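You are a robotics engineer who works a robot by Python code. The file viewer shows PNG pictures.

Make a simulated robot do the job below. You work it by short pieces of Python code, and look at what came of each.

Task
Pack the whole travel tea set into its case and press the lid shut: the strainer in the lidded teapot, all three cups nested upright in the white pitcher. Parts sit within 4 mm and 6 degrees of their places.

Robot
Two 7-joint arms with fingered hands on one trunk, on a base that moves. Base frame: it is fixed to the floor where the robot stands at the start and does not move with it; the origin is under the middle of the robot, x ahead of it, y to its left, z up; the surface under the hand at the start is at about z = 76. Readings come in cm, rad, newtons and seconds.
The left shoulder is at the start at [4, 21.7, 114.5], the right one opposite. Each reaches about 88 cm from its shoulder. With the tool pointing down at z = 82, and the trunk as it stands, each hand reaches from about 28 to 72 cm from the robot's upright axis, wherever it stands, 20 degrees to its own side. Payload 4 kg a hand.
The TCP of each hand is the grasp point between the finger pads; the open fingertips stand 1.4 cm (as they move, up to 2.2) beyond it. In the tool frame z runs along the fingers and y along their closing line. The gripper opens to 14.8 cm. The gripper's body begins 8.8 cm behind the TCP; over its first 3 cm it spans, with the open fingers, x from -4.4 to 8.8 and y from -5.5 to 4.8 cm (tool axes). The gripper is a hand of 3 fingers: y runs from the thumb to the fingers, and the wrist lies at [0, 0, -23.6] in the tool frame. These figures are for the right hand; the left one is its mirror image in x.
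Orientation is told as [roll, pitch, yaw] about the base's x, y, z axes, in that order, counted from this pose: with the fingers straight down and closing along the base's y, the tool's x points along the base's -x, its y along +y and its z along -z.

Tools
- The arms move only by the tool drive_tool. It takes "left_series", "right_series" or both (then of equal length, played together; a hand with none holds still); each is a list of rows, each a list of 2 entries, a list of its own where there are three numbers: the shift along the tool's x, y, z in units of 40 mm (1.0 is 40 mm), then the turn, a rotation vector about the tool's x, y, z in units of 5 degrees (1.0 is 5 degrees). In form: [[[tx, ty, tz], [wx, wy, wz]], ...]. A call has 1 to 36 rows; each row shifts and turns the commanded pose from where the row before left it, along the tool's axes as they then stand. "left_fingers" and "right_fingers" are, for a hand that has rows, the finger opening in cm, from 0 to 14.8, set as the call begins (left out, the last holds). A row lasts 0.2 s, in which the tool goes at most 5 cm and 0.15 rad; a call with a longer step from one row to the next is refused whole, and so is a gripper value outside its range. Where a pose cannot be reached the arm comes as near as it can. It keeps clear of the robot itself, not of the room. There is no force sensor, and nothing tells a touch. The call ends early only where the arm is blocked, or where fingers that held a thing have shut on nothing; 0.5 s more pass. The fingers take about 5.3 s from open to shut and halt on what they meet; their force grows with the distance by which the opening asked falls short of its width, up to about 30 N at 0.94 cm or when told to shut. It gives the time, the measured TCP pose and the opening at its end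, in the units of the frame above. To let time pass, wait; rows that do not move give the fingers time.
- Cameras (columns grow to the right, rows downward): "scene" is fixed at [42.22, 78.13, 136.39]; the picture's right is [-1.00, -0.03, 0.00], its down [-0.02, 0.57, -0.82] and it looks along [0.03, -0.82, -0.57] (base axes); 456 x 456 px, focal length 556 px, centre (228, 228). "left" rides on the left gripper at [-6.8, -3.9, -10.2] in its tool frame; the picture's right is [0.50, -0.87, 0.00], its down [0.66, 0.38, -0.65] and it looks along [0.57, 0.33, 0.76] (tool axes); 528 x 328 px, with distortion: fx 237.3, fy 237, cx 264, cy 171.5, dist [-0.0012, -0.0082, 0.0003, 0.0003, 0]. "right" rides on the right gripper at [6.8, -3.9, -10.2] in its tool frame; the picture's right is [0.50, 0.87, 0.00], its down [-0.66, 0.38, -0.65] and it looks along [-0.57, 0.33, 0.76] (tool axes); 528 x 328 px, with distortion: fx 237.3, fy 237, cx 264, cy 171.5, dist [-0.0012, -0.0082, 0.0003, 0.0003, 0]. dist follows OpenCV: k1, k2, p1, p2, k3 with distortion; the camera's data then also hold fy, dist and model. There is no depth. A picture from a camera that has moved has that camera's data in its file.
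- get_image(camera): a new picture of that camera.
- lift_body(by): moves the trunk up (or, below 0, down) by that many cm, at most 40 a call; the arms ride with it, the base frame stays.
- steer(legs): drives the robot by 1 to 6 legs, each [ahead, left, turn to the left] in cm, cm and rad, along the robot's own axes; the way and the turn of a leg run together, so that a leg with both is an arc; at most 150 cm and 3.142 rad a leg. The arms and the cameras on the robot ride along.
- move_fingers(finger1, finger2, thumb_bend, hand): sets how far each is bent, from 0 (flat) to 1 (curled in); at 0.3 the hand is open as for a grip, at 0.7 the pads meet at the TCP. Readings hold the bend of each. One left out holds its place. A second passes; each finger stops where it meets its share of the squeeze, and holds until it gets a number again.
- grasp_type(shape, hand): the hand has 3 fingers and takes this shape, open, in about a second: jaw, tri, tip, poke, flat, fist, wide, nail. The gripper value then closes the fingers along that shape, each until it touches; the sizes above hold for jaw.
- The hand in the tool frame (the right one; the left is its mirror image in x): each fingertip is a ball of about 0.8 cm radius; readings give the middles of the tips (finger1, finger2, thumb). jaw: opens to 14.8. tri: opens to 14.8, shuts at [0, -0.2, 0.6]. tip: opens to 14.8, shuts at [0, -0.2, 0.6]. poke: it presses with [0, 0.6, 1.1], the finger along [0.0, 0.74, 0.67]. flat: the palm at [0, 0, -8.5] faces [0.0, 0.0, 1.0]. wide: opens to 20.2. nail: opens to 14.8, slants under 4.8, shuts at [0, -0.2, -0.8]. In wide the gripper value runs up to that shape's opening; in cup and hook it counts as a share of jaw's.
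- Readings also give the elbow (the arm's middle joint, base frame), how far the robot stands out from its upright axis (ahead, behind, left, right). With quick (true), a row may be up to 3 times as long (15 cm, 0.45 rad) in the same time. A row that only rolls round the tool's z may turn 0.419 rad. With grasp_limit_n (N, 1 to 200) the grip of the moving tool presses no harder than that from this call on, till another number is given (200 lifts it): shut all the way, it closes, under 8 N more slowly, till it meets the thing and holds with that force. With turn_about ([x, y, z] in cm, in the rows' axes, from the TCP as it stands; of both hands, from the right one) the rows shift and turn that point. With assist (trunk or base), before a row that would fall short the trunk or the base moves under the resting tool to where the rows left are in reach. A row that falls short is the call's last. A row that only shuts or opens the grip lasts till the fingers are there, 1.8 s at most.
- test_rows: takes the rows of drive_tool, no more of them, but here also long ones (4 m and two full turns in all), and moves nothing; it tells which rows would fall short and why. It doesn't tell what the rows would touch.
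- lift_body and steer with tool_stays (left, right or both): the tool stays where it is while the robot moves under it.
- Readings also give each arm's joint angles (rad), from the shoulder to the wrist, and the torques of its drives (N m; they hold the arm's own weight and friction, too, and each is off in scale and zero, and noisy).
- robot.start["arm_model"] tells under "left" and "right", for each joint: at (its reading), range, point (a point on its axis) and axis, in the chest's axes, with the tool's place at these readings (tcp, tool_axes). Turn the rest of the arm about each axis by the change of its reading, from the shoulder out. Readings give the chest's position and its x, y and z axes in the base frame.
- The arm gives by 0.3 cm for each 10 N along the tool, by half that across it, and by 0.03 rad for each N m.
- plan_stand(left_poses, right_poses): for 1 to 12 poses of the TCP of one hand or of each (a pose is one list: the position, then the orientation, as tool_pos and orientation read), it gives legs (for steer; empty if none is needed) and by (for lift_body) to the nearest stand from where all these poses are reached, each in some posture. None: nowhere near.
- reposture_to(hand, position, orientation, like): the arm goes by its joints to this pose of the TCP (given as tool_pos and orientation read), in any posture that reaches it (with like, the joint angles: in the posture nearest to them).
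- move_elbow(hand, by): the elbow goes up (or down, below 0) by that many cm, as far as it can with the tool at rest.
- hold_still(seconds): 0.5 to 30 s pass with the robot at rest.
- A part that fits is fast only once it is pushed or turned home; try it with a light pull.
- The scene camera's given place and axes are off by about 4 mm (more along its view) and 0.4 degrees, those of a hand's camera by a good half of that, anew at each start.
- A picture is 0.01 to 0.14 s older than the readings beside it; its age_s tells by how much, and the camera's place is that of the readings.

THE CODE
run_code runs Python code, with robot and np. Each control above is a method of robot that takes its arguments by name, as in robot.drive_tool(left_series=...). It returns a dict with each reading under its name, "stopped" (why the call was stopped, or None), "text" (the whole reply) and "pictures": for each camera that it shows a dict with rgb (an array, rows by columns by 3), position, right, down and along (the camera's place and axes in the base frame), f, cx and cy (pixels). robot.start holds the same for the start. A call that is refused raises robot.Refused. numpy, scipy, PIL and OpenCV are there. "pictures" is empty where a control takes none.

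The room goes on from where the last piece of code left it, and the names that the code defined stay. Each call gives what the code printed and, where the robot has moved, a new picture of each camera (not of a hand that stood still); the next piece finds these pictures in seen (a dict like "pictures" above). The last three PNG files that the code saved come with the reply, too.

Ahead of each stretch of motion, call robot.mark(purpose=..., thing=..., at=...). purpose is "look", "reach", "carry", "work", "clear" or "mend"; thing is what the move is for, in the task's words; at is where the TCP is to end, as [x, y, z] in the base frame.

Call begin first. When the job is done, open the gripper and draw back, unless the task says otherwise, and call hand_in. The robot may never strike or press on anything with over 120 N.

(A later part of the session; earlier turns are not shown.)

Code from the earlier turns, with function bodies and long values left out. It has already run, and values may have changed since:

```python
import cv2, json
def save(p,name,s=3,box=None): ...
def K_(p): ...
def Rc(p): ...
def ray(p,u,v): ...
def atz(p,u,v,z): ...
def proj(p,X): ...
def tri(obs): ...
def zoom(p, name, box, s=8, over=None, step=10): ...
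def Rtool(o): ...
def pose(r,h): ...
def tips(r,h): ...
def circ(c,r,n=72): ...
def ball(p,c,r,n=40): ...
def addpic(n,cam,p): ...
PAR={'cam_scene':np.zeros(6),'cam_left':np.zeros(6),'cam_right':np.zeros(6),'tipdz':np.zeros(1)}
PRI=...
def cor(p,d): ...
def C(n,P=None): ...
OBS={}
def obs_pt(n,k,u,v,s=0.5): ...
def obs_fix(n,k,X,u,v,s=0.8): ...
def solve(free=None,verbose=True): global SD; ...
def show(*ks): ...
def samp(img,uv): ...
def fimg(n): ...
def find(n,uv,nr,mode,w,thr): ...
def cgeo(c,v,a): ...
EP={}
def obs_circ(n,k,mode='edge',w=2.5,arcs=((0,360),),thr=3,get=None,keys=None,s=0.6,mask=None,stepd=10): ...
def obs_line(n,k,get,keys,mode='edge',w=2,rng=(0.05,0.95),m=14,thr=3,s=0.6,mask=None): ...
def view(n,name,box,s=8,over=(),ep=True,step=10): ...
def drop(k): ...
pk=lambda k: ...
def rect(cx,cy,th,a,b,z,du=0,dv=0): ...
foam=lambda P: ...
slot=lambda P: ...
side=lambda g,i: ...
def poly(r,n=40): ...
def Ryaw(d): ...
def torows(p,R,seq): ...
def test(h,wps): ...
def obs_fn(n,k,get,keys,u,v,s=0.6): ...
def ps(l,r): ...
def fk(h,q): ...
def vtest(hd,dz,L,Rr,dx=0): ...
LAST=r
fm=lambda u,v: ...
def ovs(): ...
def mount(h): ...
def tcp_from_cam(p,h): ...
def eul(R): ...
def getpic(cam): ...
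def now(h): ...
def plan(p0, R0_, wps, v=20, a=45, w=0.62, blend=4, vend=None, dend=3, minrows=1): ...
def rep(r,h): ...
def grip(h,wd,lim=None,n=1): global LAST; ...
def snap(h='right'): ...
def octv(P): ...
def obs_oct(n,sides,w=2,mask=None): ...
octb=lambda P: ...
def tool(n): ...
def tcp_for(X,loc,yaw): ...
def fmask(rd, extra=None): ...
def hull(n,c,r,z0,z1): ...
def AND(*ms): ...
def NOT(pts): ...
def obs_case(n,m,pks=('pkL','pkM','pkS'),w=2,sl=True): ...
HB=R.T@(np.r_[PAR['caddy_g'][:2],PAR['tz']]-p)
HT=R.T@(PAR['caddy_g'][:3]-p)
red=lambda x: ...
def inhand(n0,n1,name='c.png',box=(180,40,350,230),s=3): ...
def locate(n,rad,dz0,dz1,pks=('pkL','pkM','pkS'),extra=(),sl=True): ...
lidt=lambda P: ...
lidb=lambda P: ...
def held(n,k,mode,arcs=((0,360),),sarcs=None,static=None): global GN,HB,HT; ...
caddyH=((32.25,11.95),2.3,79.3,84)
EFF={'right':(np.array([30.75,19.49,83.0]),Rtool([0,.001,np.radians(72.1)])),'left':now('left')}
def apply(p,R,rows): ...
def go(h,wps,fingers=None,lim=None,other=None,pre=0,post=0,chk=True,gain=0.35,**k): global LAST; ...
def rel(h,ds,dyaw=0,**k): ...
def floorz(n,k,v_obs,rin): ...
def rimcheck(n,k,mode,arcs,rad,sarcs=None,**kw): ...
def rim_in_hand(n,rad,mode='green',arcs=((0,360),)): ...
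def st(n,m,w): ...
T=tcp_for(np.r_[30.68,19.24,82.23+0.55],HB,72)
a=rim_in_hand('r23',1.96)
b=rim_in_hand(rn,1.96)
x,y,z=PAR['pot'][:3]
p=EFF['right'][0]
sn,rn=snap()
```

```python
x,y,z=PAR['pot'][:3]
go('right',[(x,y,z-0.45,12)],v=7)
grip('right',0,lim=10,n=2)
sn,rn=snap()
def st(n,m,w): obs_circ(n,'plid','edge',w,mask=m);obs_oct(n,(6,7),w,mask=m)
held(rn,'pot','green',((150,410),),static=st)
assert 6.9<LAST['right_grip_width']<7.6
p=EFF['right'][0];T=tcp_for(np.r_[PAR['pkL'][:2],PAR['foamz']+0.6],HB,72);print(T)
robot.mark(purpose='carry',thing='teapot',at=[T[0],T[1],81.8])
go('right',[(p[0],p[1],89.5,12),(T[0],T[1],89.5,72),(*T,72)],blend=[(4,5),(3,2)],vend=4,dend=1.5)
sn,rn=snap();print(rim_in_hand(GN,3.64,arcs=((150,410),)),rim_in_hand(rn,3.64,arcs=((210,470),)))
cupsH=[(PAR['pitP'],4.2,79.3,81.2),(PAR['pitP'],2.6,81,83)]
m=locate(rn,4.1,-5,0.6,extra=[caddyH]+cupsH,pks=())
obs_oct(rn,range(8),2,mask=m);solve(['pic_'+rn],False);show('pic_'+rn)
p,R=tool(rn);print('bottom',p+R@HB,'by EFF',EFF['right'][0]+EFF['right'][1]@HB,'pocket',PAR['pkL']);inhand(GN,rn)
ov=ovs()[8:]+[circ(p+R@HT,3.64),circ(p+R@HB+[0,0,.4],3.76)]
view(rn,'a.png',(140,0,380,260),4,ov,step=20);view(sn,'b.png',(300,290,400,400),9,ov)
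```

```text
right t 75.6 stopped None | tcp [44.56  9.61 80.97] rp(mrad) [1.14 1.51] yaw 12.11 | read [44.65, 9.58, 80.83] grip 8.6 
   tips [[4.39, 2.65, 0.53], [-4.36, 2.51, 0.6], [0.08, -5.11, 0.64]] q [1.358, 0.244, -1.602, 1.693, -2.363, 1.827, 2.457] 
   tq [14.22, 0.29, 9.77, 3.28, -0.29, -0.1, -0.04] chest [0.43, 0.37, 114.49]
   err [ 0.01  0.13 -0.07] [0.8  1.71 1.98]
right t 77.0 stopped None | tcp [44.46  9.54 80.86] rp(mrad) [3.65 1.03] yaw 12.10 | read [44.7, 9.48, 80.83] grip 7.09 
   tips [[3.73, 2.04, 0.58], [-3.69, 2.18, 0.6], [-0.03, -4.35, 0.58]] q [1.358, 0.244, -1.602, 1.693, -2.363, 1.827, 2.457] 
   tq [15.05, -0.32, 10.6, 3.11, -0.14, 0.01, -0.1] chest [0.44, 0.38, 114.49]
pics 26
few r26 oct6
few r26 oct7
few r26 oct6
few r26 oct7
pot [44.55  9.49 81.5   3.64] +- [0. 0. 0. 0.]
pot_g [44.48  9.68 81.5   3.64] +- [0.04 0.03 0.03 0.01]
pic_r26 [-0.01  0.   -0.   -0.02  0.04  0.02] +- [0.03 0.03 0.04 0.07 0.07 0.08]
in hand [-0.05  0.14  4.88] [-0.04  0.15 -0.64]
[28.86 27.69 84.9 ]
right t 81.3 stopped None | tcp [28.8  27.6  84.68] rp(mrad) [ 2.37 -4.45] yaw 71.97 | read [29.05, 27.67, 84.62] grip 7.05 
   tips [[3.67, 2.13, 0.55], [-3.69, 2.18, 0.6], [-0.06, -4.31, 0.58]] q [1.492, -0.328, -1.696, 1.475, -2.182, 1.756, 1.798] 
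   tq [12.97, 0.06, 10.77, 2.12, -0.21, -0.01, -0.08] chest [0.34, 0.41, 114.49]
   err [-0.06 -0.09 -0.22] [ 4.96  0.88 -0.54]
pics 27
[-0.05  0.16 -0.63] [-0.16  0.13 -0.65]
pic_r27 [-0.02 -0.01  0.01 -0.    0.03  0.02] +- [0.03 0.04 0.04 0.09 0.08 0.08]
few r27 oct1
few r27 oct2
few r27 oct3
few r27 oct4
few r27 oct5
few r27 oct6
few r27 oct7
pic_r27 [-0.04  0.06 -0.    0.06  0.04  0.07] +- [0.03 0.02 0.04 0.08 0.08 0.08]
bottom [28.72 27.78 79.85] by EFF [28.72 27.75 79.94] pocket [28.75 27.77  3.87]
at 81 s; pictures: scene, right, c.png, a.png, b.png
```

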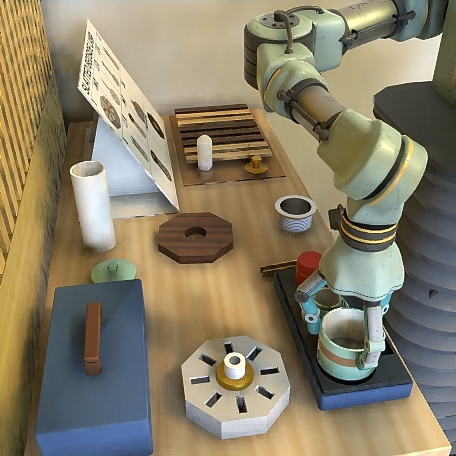

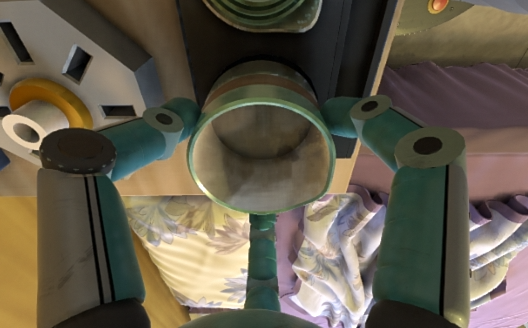

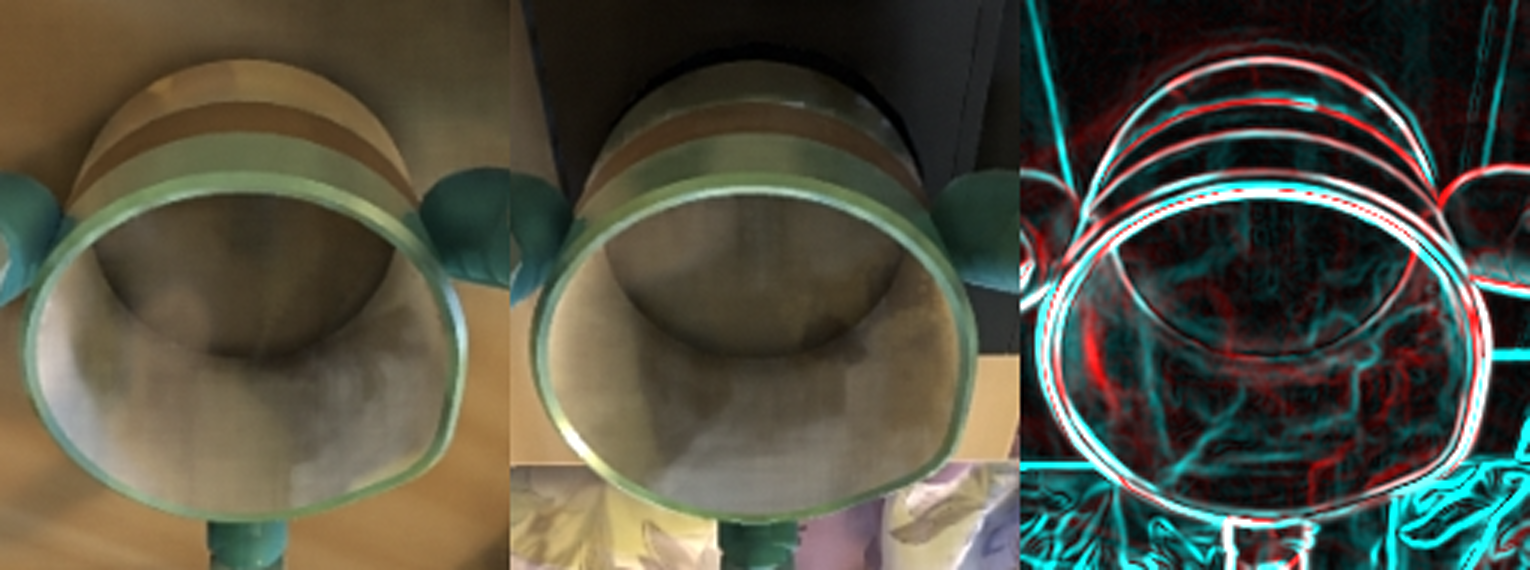

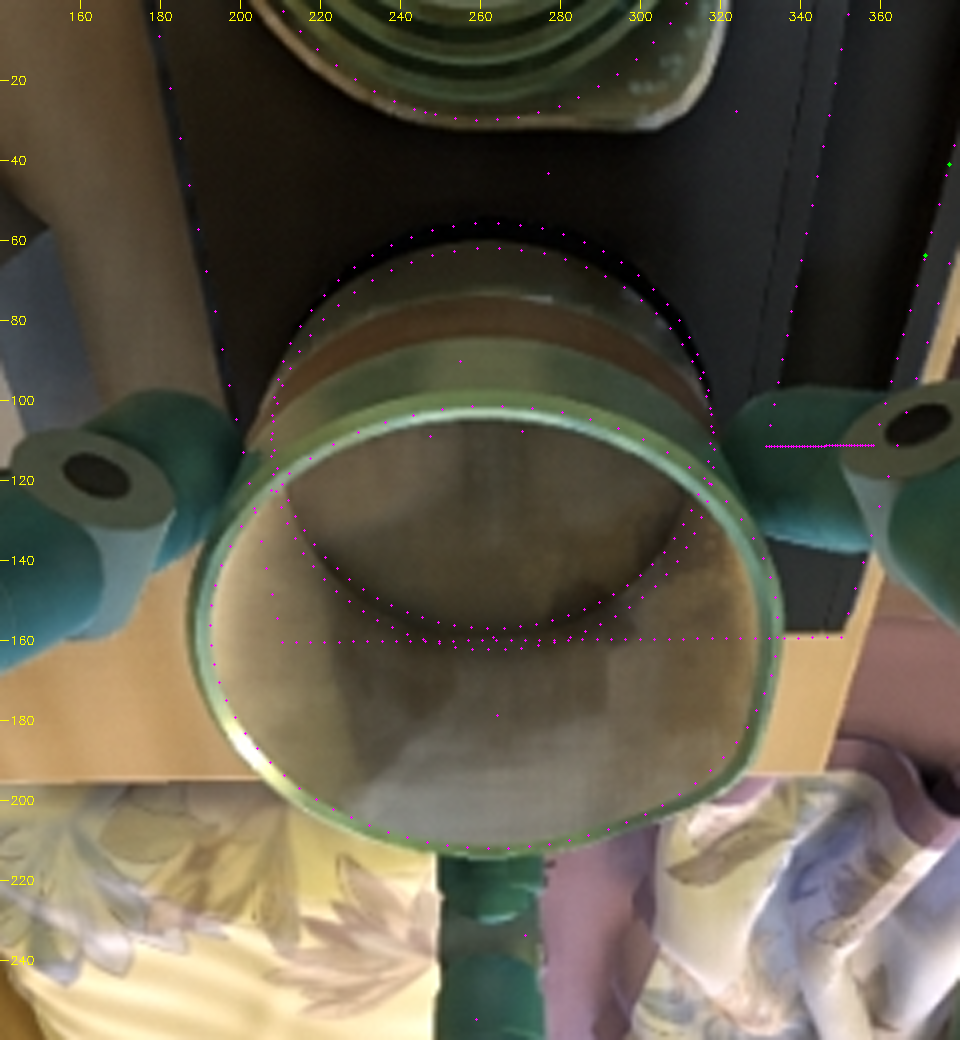

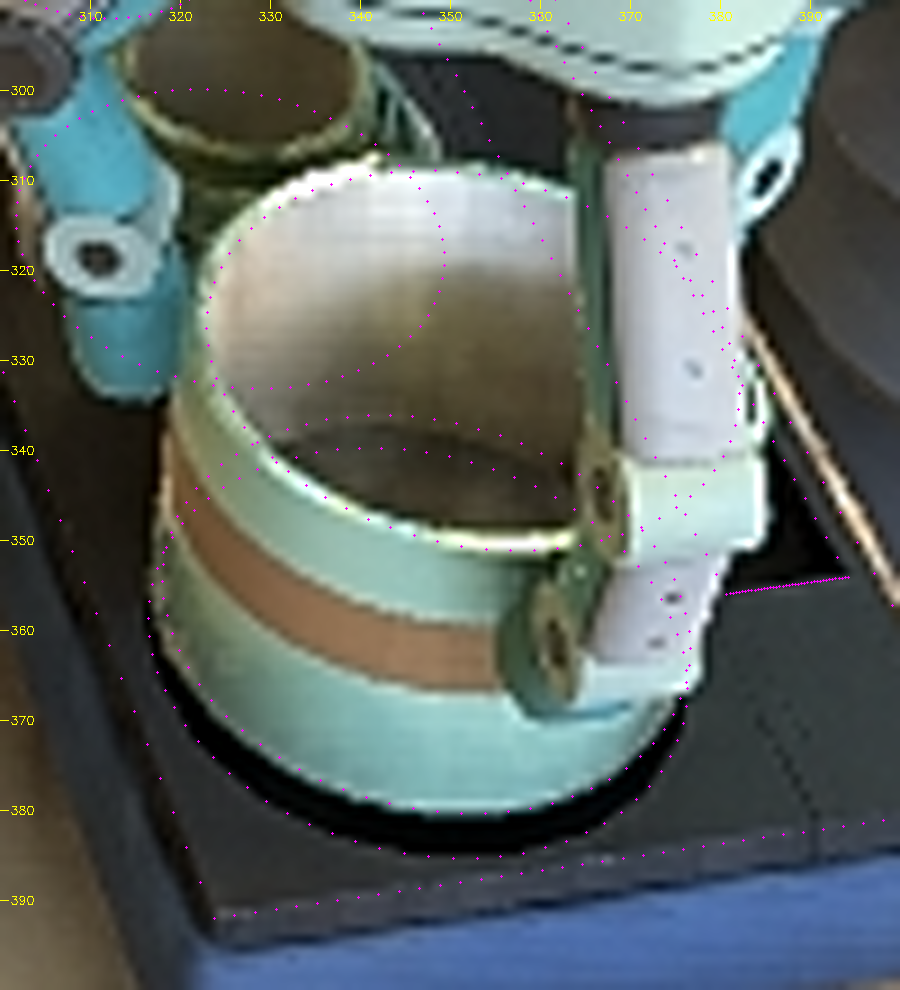

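```python
A_=((210,470),);a=rim_in_hand('r27',3.64,arcs=A_)
rel('right',[(0.0,0.0,-1.7)],v=3)
sn,rn=snap();b=rim_in_hand(rn,3.64,arcs=A_);print(a,b);inhand('r27',rn)
assert abs(a-b).max()<0.13 and LAST['right_joint torques'][4]>-0.6
rel('right',[(0.0,0.0,81.62-EFF['right'][0][2])],v=3.5)
robot.mark(purpose='clear',thing='teapot',at=[28.8,27.7,87])
grip('right',8.3)
x,y,z=PAR['str'][:3];p=EFF['right'][0]
robot.mark(purpose='reach',thing='strainer',at=[x,y,z+0.45])
go('right',[(p[0],p[1],88,72),(32.5,3,88,66),(x,y,86,60),(x,y,83,60)],fingers=8.7,blend=[(2.5,4),5,(4,2)],vend=6,dend=1)
sn,rn=snap()
for w in(4,2):
    obs_circ(rn,'str','edge',w,arcs=((0,190),),mask=fmask(LAST));solve(['pic_'+rn],False)
solve();show('cam_right','pic_'+rn,'str')
PAR['potP']=np.r_[PAR['pkL'][:2],82.25,3.64];PRI['potP']=(PAR['potP'].copy(),np.array([.1,.1,.15,.02]))
for w in(2,1.3): obs_circ(sn,'potP','green',w,arcs=((320,480),));solve(['potP'],False)
show('potP')
view(rn,'a.png',(100,0,528,328),3,[ovs()[7]],step=50)
view(sn,'b.png',(295,280,395,400),9,[circ(PAR['potP'],3.64)])
```

```text
right t 82.5 stopped None | tcp [28.78 27.56 83.06] rp(mrad) [ 2.99 -4.33] yaw 71.95 | read [28.95, 27.51, 83.0] grip 7.01 
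   tips [[3.62, 2.21, 0.63], [-3.75, 2.24, 0.6], [-0.06, -4.31, 0.58]] q [1.463, -0.328, -1.719, 1.466, -2.199, 1.733, 1.805] 
   tq [12.25, -0.86, 10.29, 1.87, -0.31, -0.11, -0.03] chest [0.34, 0.42, 114.49]
   err [-0.06 -0.09 -0.06] [ 3.31  1.19 -0.76]
pics 28
[-0.16  0.13 -0.64] [-0.14  0.19 -0.72]
right t 83.6 stopped None | tcp [28.85 27.75 81.7 ] rp(mrad) [ 2.66 -5.22] yaw 71.91 | read [29.1, 27.52, 81.61] grip 7.01 
   tips [[3.69, 2.18, 0.61], [-3.73, 2.07, 0.64], [-0.06, -4.31, 0.58]] q [1.436, -0.33, -1.738, 1.45, -2.211, 1.714, 1.806] 
   tq [12.19, -1.52, 10.19, 2.0, -0.29, -0.12, -0.04] chest [0.34, 0.42, 114.49]
   err [0.03 0.13 0.08] [ 2.89  0.19 -1.13]
right t 84.7 stopped None | tcp [28.83 27.78 81.7 ] rp(mrad) [ 2.24 -5.91] yaw 71.93 | read [29.08, 27.56, 81.61] grip 8.22 
   tips [[4.18, 2.5, 0.57], [-4.31, 2.4, 0.59], [0.0, -4.9, 0.62]] q [1.436, -0.332, -1.74, 1.45, -2.213, 1.712, 1.806] 
   tq [11.83, -1.47, 9.77, 1.79, -0.23, -0.02, -0.08] chest [0.33, 0.41, 114.49]
right t 88.7 stopped None | tcp [33.2  -8.51 83.1 ] rp(mrad) [-5.17  0.8 ] yaw 59.77 | read [33.52, -8.52, 82.95] grip 8.66 
   tips [[4.43, 2.58, 0.63], [-4.37, 2.51, 0.61], [-0.02, -5.12, 0.68]] q [1.466, 0.696, -1.799, 2.461, -2.398, 1.751, 1.993] 
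   tq [10.34, 1.63, 7.65, 2.94, -0.29, -0.09, -0.16] chest [0.32, 0.3, 114.5]
   err [-0.03 -0.16  0.1 ] [-3.28 -4.08 -3.96]
pics 29
poor: {('s0', 'tip1'): 2.0, ('l0', 'slot0'): 1.9, ('r7', 'pot'): 1.4}
cam_right [ 0.18 -0.04  0.04 -0.09  0.23 -0.41] +- [0.03 0.03 0.03 0.05 0.05 0.04]
pic_r29 [-0.03 -0.05  0.01 -0.07  0.04  0.01] +- [0.03 0.03 0.04 0.08 0.08 0.09]
str [33.21 -8.36 80.21  3.82] +- [0.03 0.03 0.04 0.02]
potP [28.77 27.79 82.17  3.64] +- [0.04 0.08 0.09 0.02]
at 89 s; pictures: scene, right, c.png, a.png, b.png
```

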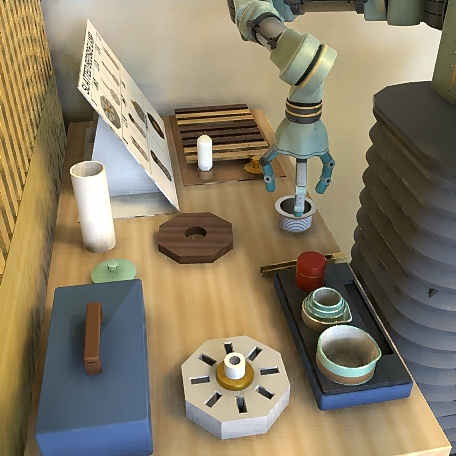

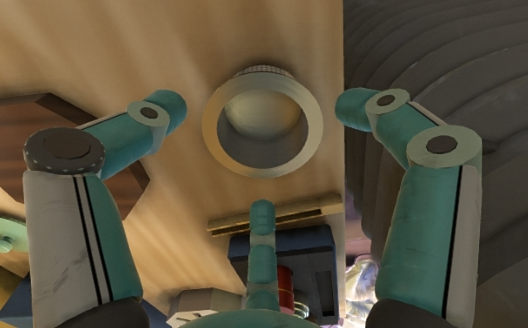

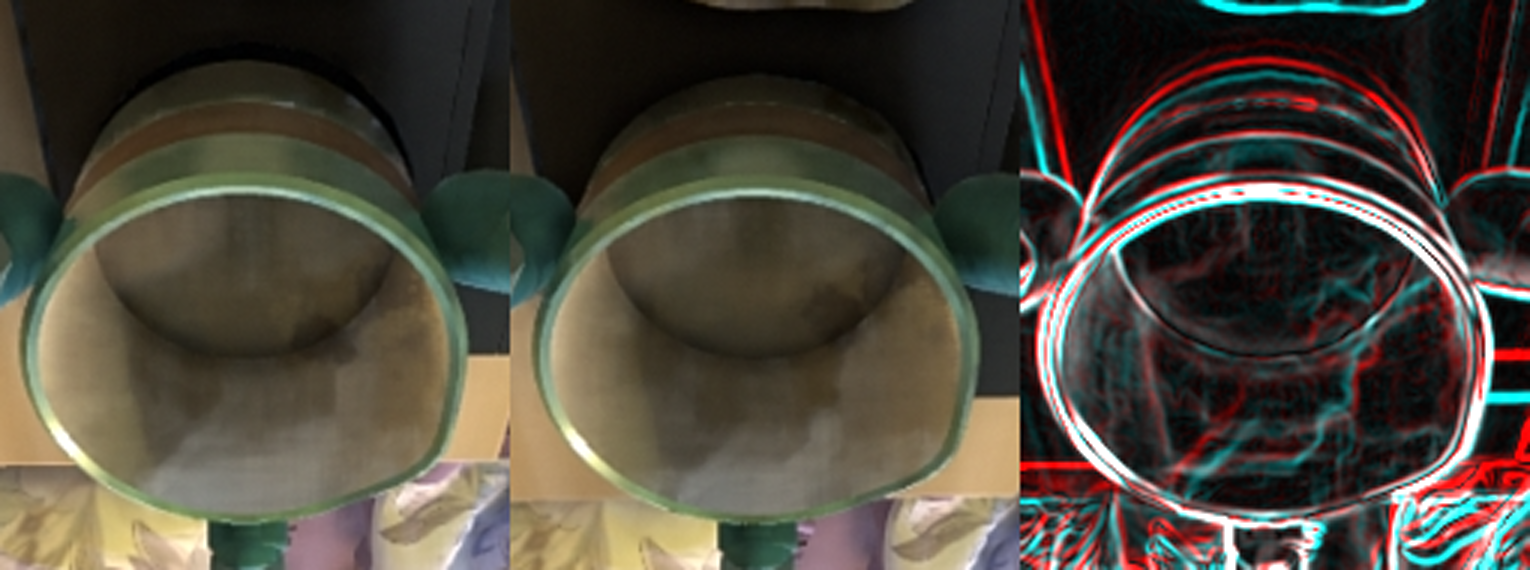

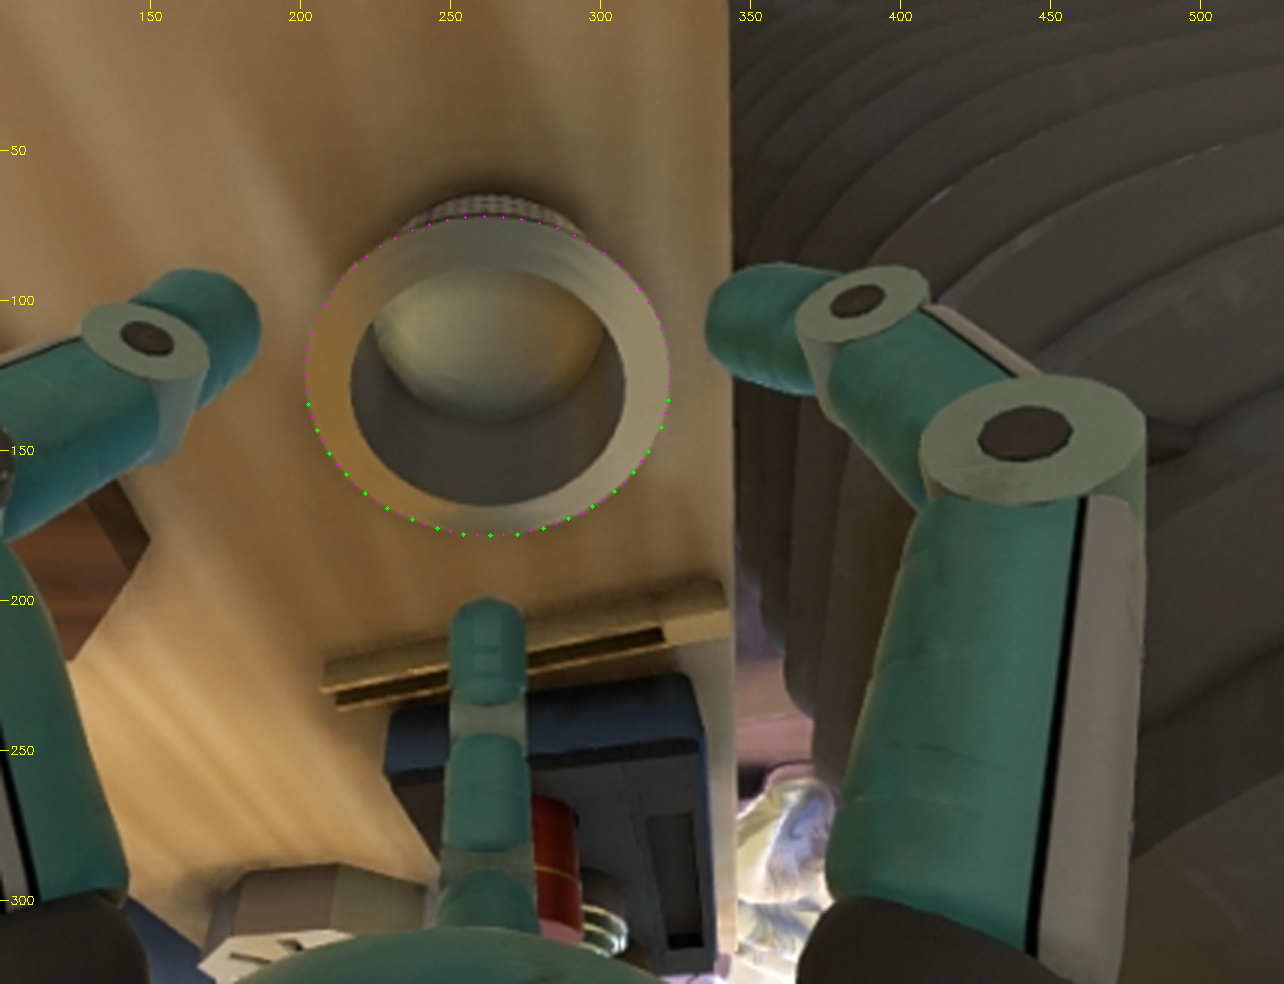

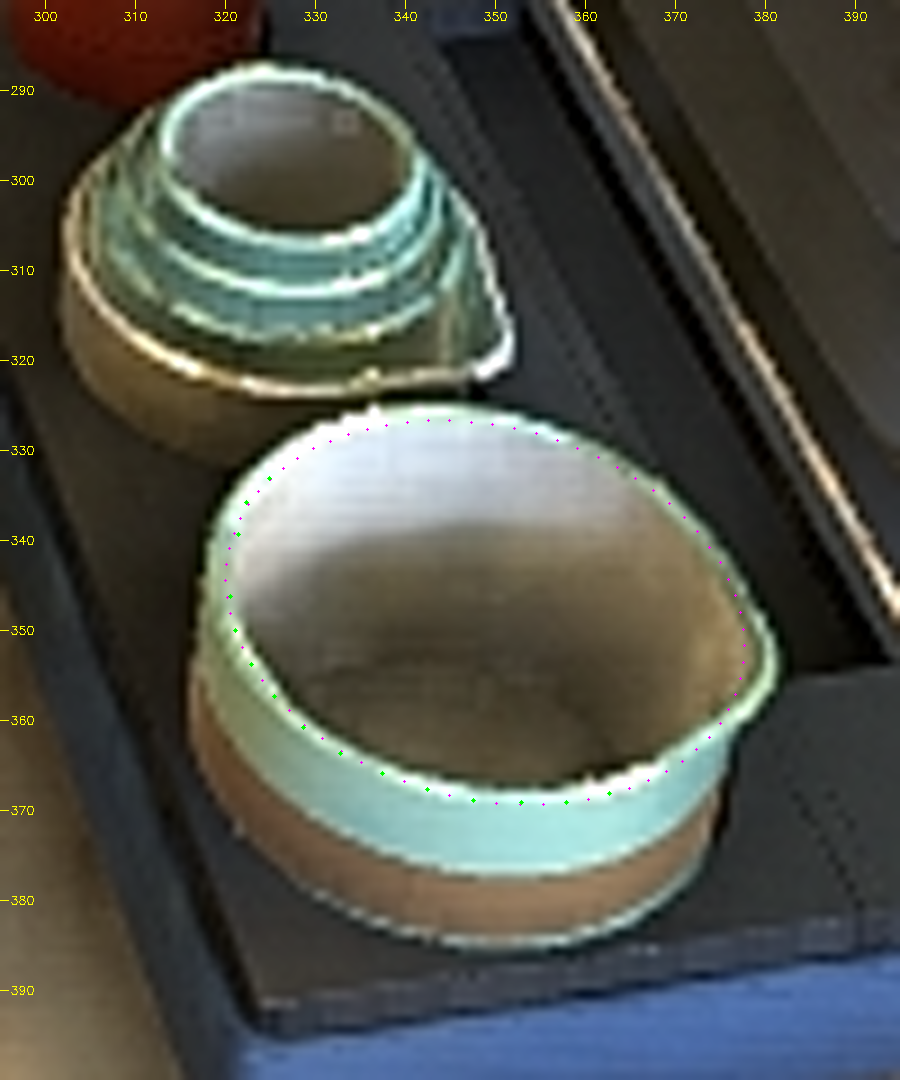

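```python
x,y,z=PAR['str'][:3]
go('right',[(x,y+0.04,z+0.38,60)],v=6,fingers=8.4)
print('tip height under flange top',z-(now('right')[0][2]-0.6))
grip('right',0,lim=6,n=2)
sn,rn=snap()
held(rn,'str','edge',((0,80),(110,190)))
```

```text
right t 89.8 stopped None | tcp [33.32 -8.38 80.79] rp(mrad) [-6.01  0.59] yaw 59.87 | read [33.44, -8.27, 80.69] grip 8.34 
   tips [[4.36, 2.51, 0.6], [-4.29, 2.54, 0.55], [0.05, -5.01, 0.63]] q [1.415, 0.686, -1.831, 2.429, -2.459, 1.728, 1.997] 
   tq [10.43, 0.89, 7.51, 3.69, -0.3, -0.05, -0.03] chest [0.33, 0.3, 114.5]
   err [ 0.1  -0.06  0.21] [-3.53 -4.91 -2.33]
tip height under flange top 0.01488188768200871
right t 91.0 stopped None | tcp [33.3  -8.39 80.78] rp(mrad) [-6.2   0.49] yaw 59.86 | read [33.43, -8.28, 80.68] grip 7.08 
   tips [[3.75, 2.18, 0.62], [-3.75, 2.05, 0.59], [0.05, -4.44, 0.57]] q [1.415, 0.686, -1.831, 2.431, -2.461, 1.728, 1.998] 
   tq [10.59, 1.54, 7.9, 3.73, -0.21, -0.03, -0.1] chest [0.32, 0.3, 114.5]
pics 30
str [33.21 -8.36 80.21  3.82] +- [ 0. -0.  0.  0.]
str_g [33.29 -8.33 80.23  3.82] +- [0.05 0.07 0.04 0.01]
pic_r30 [ 0.   -0.01  0.01 -0.01  0.    0.  ] +- [0.04 0.04 0.04 0.08 0.09 0.09]
in hand [-0.05  0.07  4.79] [-0.05  0.04  0.53]
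at 91 s; pictures: scene, right, a.png
```

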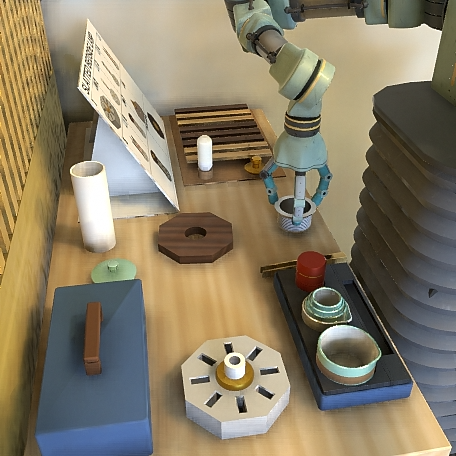

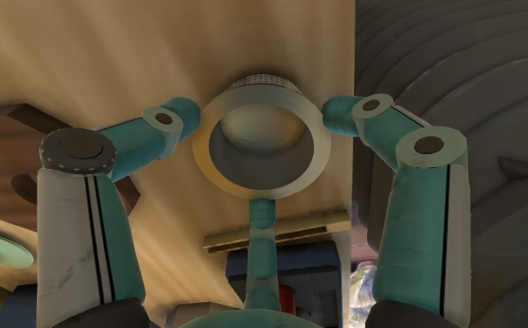

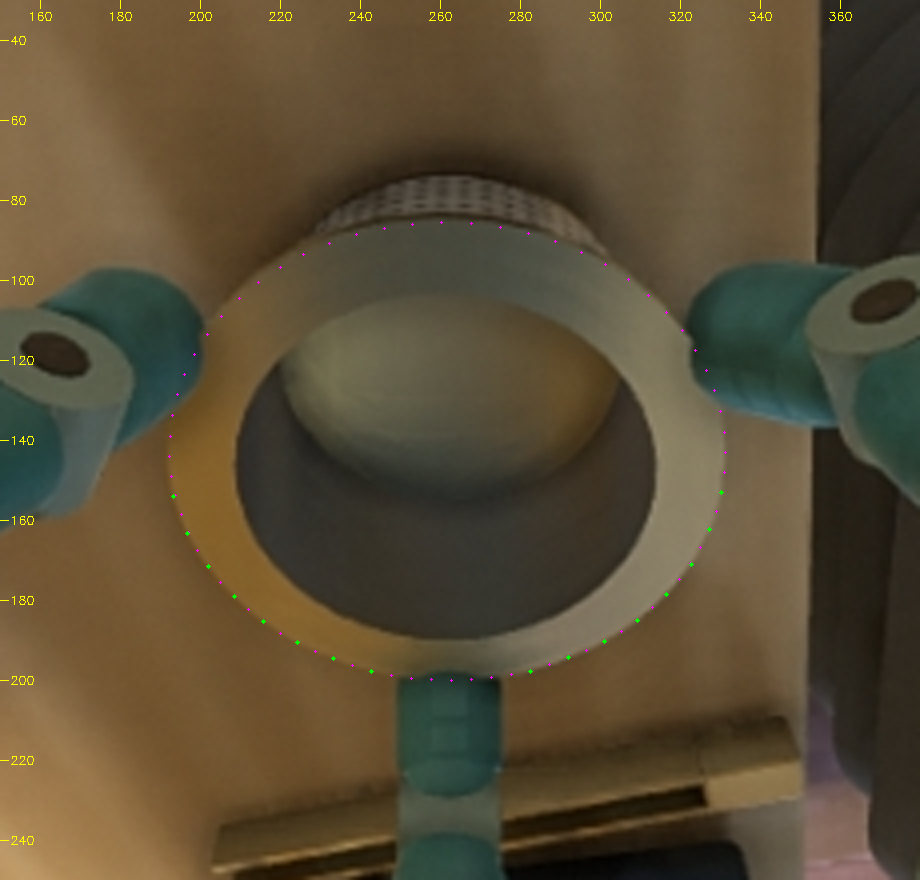

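```python
p=EFF['right'][0];T=tcp_for(np.r_[28.77,27.75,82.25+0.6],HB,72);print(T)
robot.mark(purpose='carry',thing='strainer',at=[T[0],T[1],83.1])
rel('right',[(0,0,2)],v=8)
A_=((0,80),(110,190),(230,310))
sn,rn=snap();a=rim_in_hand(GN,3.82,'edge',A_);b=rim_in_hand(rn,3.82,'edge',A_);print(a,b)
if abs(a-b).max()<0.13:
    go('right',[(33.6,-2,89.5,62),(32.5,8,90.3,66),(T[0],T[1],90.3,72),(*T,72)],blend=[4,4,(3,2)],vend=4,dend=1)
    sn,rn=snap();print(rim_in_hand(rn,3.82,'edge',((12,92),(122,202),(242,322))))
    p,R=tool(rn);print('bottom',p+R@HB,'by EFF',EFF['right'][0]+EFF['right'][1]@HB)
    ov=[circ(PAR['potP'],3.64),circ(p+R@HT,3.82)]
    view(rn,'a.png',(140,0,380,260),4,ov,step=20);view(sn,'b.png',(300,280,400,400),9,ov)
inhand(GN,rn)
```

```text
[28.82 27.68 87.64]
right t 92.1 stopped None | tcp [33.34 -8.33 82.67] rp(mrad) [-5.39 -0.6 ] yaw 59.75 | read [33.49, -8.29, 82.54] grip 6.03 
   tips [[3.31, 1.8, 0.54], [-3.18, 1.82, 0.42], [0.01, -3.67, 0.46]] q [1.452, 0.691, -1.798, 2.454, -2.41, 1.754, 1.991] 
   tq [11.25, 1.61, 8.35, 3.68, -0.06, 0.07, -0.14] chest [0.32, 0.3, 114.5]
   err [0.08 0.01 0.01] [-0.95 -3.25 -3.58]
pics 31
[ 0.03 -0.01  0.47] [0.03 0.09 0.37]
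right t 95.8 stopped None | tcp [28.73 27.65 87.75] rp(mrad) [ 2.92 -1.16] yaw 72.32 | read [28.87, 27.63, 87.48] grip 5.98 
   tips [[3.35, 2.01, 0.61], [-3.14, 1.84, 0.53], [0.01, -3.67, 0.46]] q [1.559, -0.33, -1.669, 1.487, -2.129, 1.777, 1.787] 
   tq [12.36, 0.9, 10.33, 1.46, -0.17, -0.01, -0.1] chest [0.19, 0.48, 114.57]
   err [-0.09 -0.03  0.11] [2.   2.43 5.55]
pics 32
[-0.03  0.06  0.4 ]
bottom [28.67 27.73 82.96] by EFF [28.73 27.74 82.89]
at 96 s; pictures: scene, right, a.png, b.png, c.png
```

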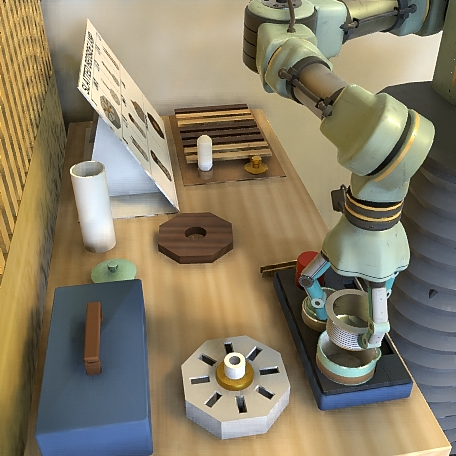

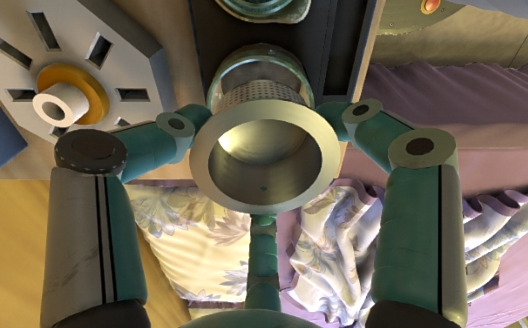

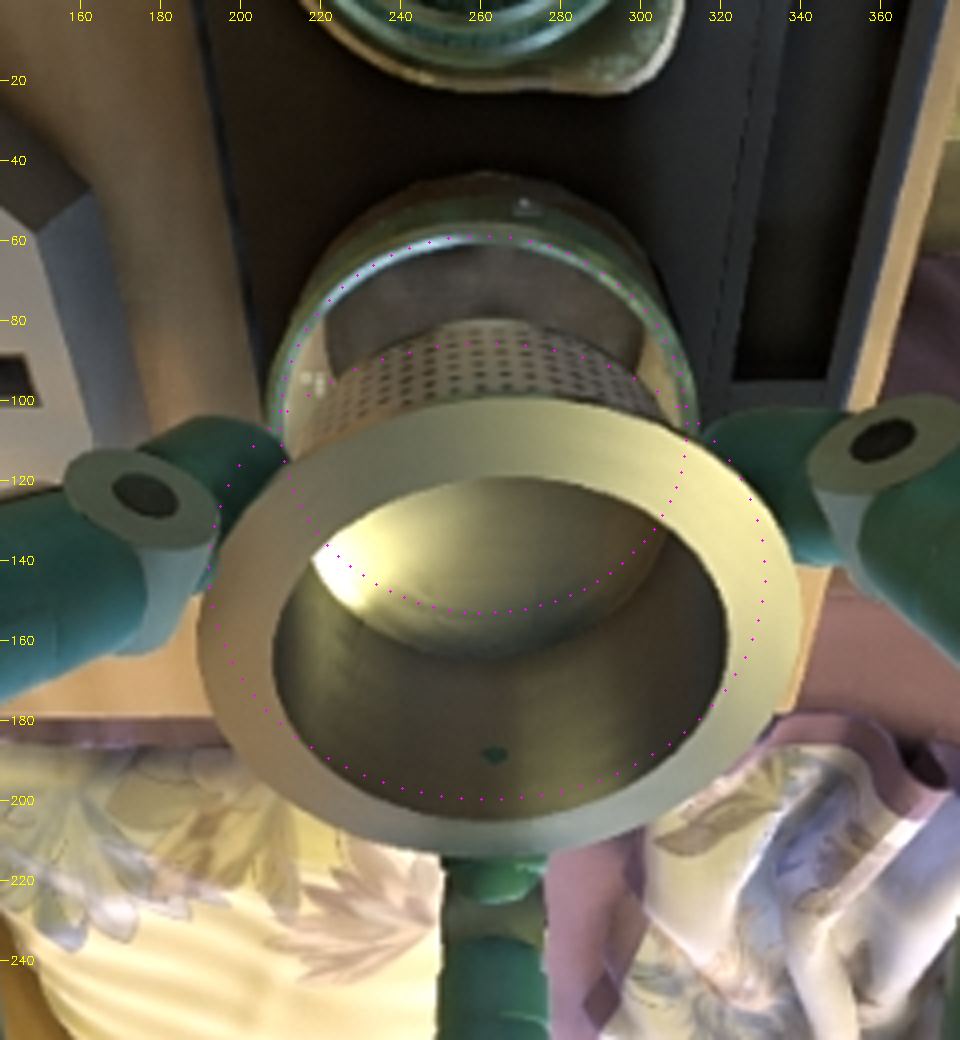

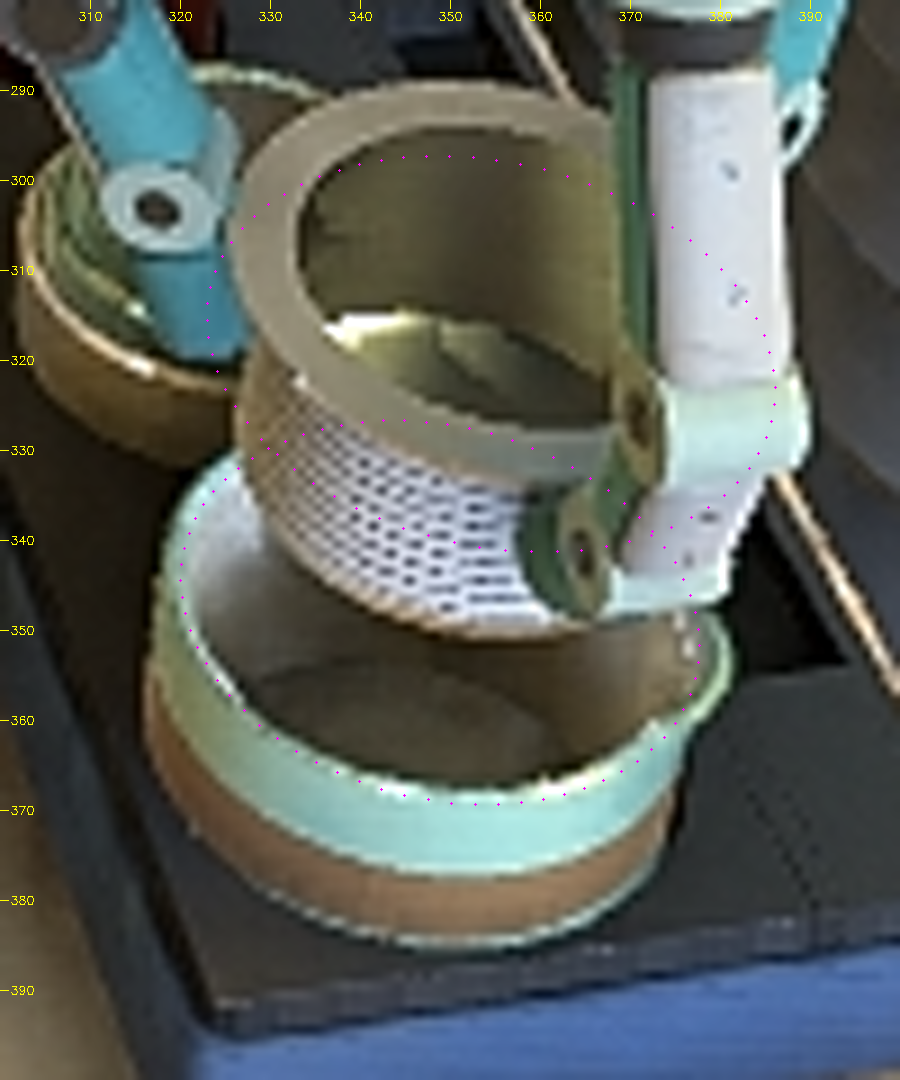

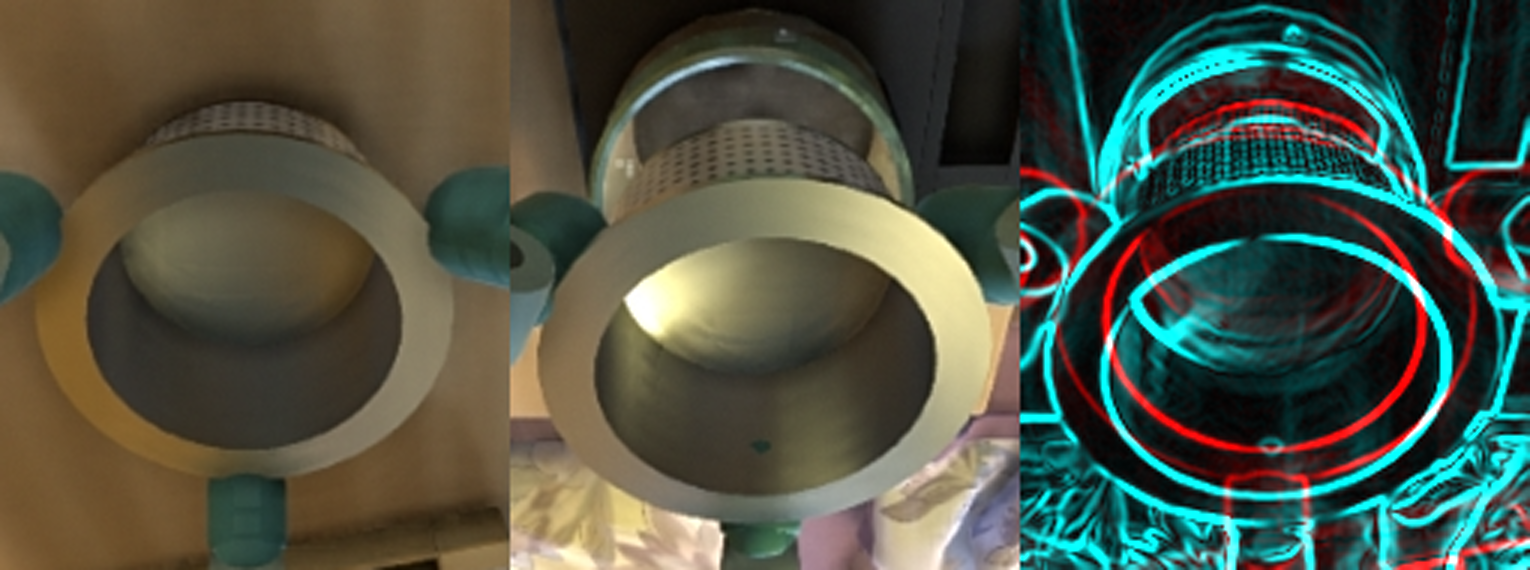

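```python
def tcirc(v,r,a,dz=0):
    Rm=cv2.Rodrigues(np.array([v[3],v[4],0.]))[0]
    return v[:3]+np.stack([r*np.cos(a),r*np.sin(a),dz+0*a],1)@Rm.T
def obs_tc(n,k,tag,r,mode,w,arcs=((0,360),),dz=0,mask=None,thr=3,s=.6):
    a=np.radians(np.concatenate([np.arange(x,y,10) for x,y in arcs]));c=C(n);v=PAR[k]
    uv=proj(c,tcirc(v,r,a,dz));tg=proj(c,tcirc(v,r,a+.01,dz))-uv;tg/=np.linalg.norm(tg,axis=1)[:,None]
    nr=np.stack([tg[:,1],-tg[:,0]],1);nr*=np.sign((nr*(proj(c,tcirc(v,r+.1,a,dz))-uv)).sum(1))[:,None]
    q,ok=find(n,uv,nr,mode,w,thr)
    if mask: ok&=mask(q[:,0],q[:,1])
    a,q,nr=a[ok],q[ok],nr[ok];EP[(n,k+tag)]=q
    OBS[(n,k+tag)]=(n,[k],lambda c,P:((proj(c,tcirc(P[k],r,a,dz))-q)*nr).sum(1)/s)
m=locate('r32',4.4,-5,1,extra=[caddyH]+cupsH+[(PAR['potP'],4,79.3,82.3)],pks=())
PAR['sh']=np.array([28.6,27.7,88.4,0,0])
for w in(6,3,2):
    obs_tc('r32','sh','o',3.82,'edge',w);obs_tc('r32','sh','i',2.9,'edge',w);obs_tc('s32','sh','o',3.82,'edge',w*.6,arcs=((240,460),));solve(['sh'],False)
print(PAR['sh'][:3],np.degrees(PAR['sh'][3:]));aa=np.linspace(0,6.28,72)
print('bottom',tcirc(PAR['sh'],0,np.zeros(1),-4.24),'tool',tool('r32')[0],EFF['right'][0])
ov=[tcirc(PAR['sh'],3.82,aa),tcirc(PAR['sh'],2.9,aa),tcirc(PAR['sh'],3.15,aa,-4.0)]
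view('r32','a.png',(170,30,360,230),5,ov,step=20);view('s32','b.png',(300,280,400,400),9,ov)
drop('sho');drop('shi')
```

```text
pic_r32 [-0.05 -0.01  0.02 -0.01  0.08  0.04] +- [0.03 0.04 0.04 0.09 0.07 0.08]
[28.57 27.68 88.56] [-0.98 -3.09]
bottom [[28.8  27.61 84.33]] tool [28.8  27.66 87.73] [28.79 27.67 87.68]
at 96 s; pictures: a.png, b.png
```

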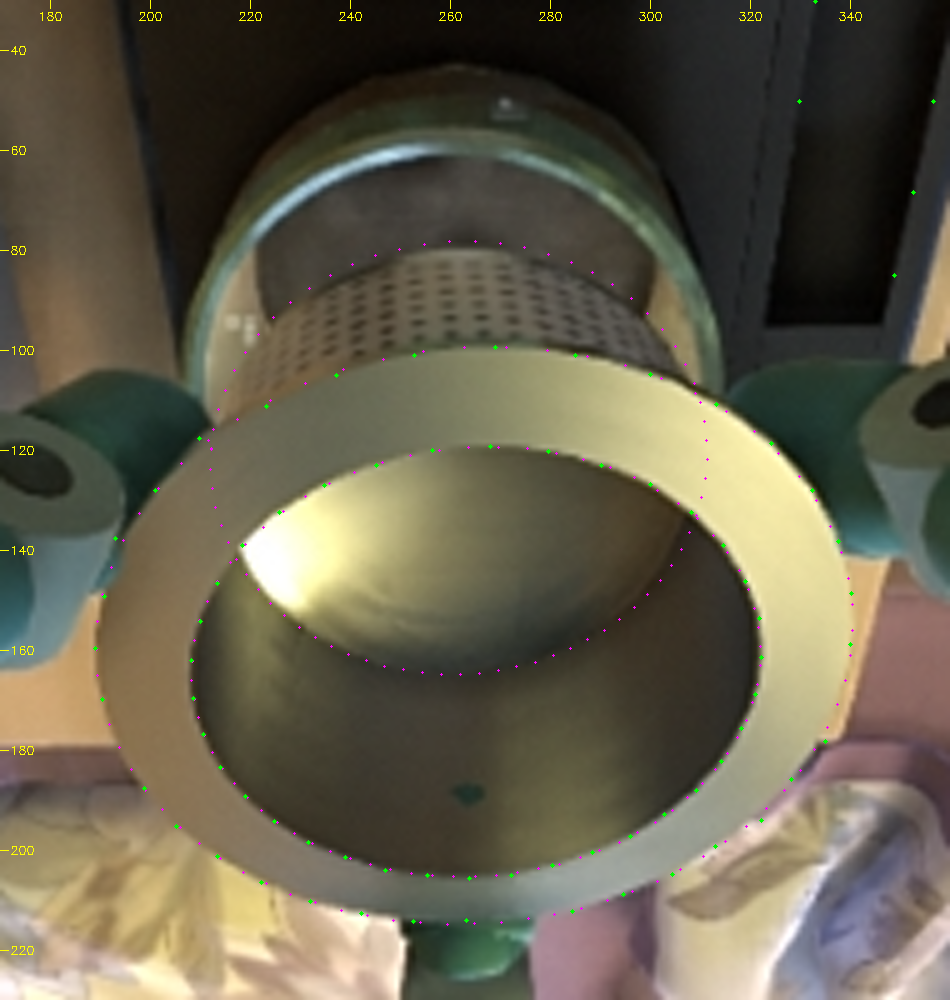

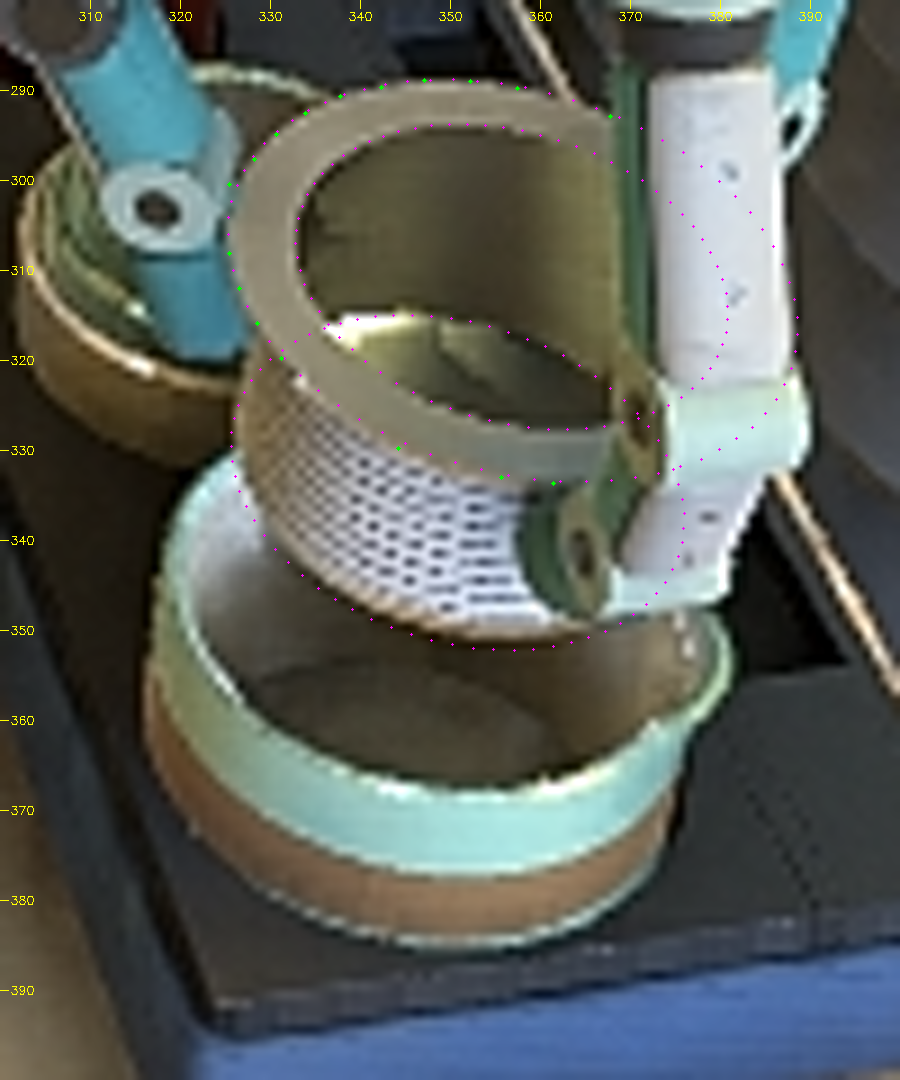

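```python
rel('right',[(0.04,0.08,83.72-EFF['right'][0][2])],v=5)
grip('right',7.2)
rel('right',[(0,0,-0.4)],v=3)
robot.mark(purpose='clear',thing='strainer',at=[28.8,27.7,83.3])
grip('right',8.5)
sn,rn=snap()
p,R=tool(rn);PAR['sh']=np.array([28.78,27.74,82.35,0,0])
ov=[tcirc(PAR['sh'],3.82,aa),tcirc(PAR['sh'],2.9,aa)]
view(rn,'a.png',(170,30,360,230),5,ov,step=20);view(sn,'b.png',(300,280,400,400),9,ov)
```

```text
right t 97.4 stopped None | tcp [28.78 27.75 83.55] rp(mrad) [ 0.37 -0.61] yaw 72.30 | read [29.03, 27.79, 83.44] grip 5.99 
   tips [[3.35, 2.01, 0.61], [-3.14, 1.84, 0.53], [0.01, -3.67, 0.46]] q [1.485, -0.335, -1.724, 1.461, -2.168, 1.723, 1.801] 
   tq [11.98, -0.47, 10.08, 1.48, -0.29, -0.07, -0.07] chest [0.18, 0.47, 114.57]
   err [-0.04 -0.   -0.17] [-0.   -0.69  3.25]
right t 98.4 stopped None | tcp [28.77 27.76 83.51] rp(mrad) [ 0.44 -0.39] yaw 72.27 | read [29.03, 27.8, 83.42] grip 6.98 
   tips [[3.74, 2.21, 0.64], [-3.6, 2.15, 0.47], [0.04, -4.17, 0.55]] q [1.485, -0.335, -1.724, 1.461, -2.169, 1.723, 1.801] 
   tq [11.95, -0.94, 10.02, 1.8, -0.19, 0.0, -0.05] chest [0.19, 0.48, 114.57]
right t 99.2 stopped None | tcp [28.83 27.7  83.38] rp(mrad) [-0.66 -2.53] yaw 72.35 | read [28.97, 27.7, 83.33] grip 7.06 
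   tips [[3.78, 2.3, 0.66], [-3.6, 2.15, 0.47], [0.04, -4.17, 0.55]] q [1.48, -0.337, -1.73, 1.457, -2.171, 1.719, 1.803] 
   tq [11.61, -1.07, 9.24, 1.89, -0.16, -0.05, -0.04] chest [0.18, 0.47, 114.57]
   err [ 0.02 -0.05  0.13] [ 1.51 -2.01  3.08]
right t 100.2 stopped None | tcp [28.82 27.67 83.39] rp(mrad) [ 1.19 -1.17] yaw 72.35 | read [28.93, 27.82, 83.29] grip 8.59 
   tips [[4.39, 2.55, 0.53], [-4.43, 2.61, 0.67], [0.01, -5.12, 0.65]] q [1.478, -0.337, -1.73, 1.457, -2.171, 1.719, 1.803] 
   tq [12.24, -0.04, 10.03, 1.68, -0.19, -0.03, -0.11] chest [0.19, 0.48, 114.57]
pics 33
at 100 s; pictures: scene, right, a.png, b.png
```

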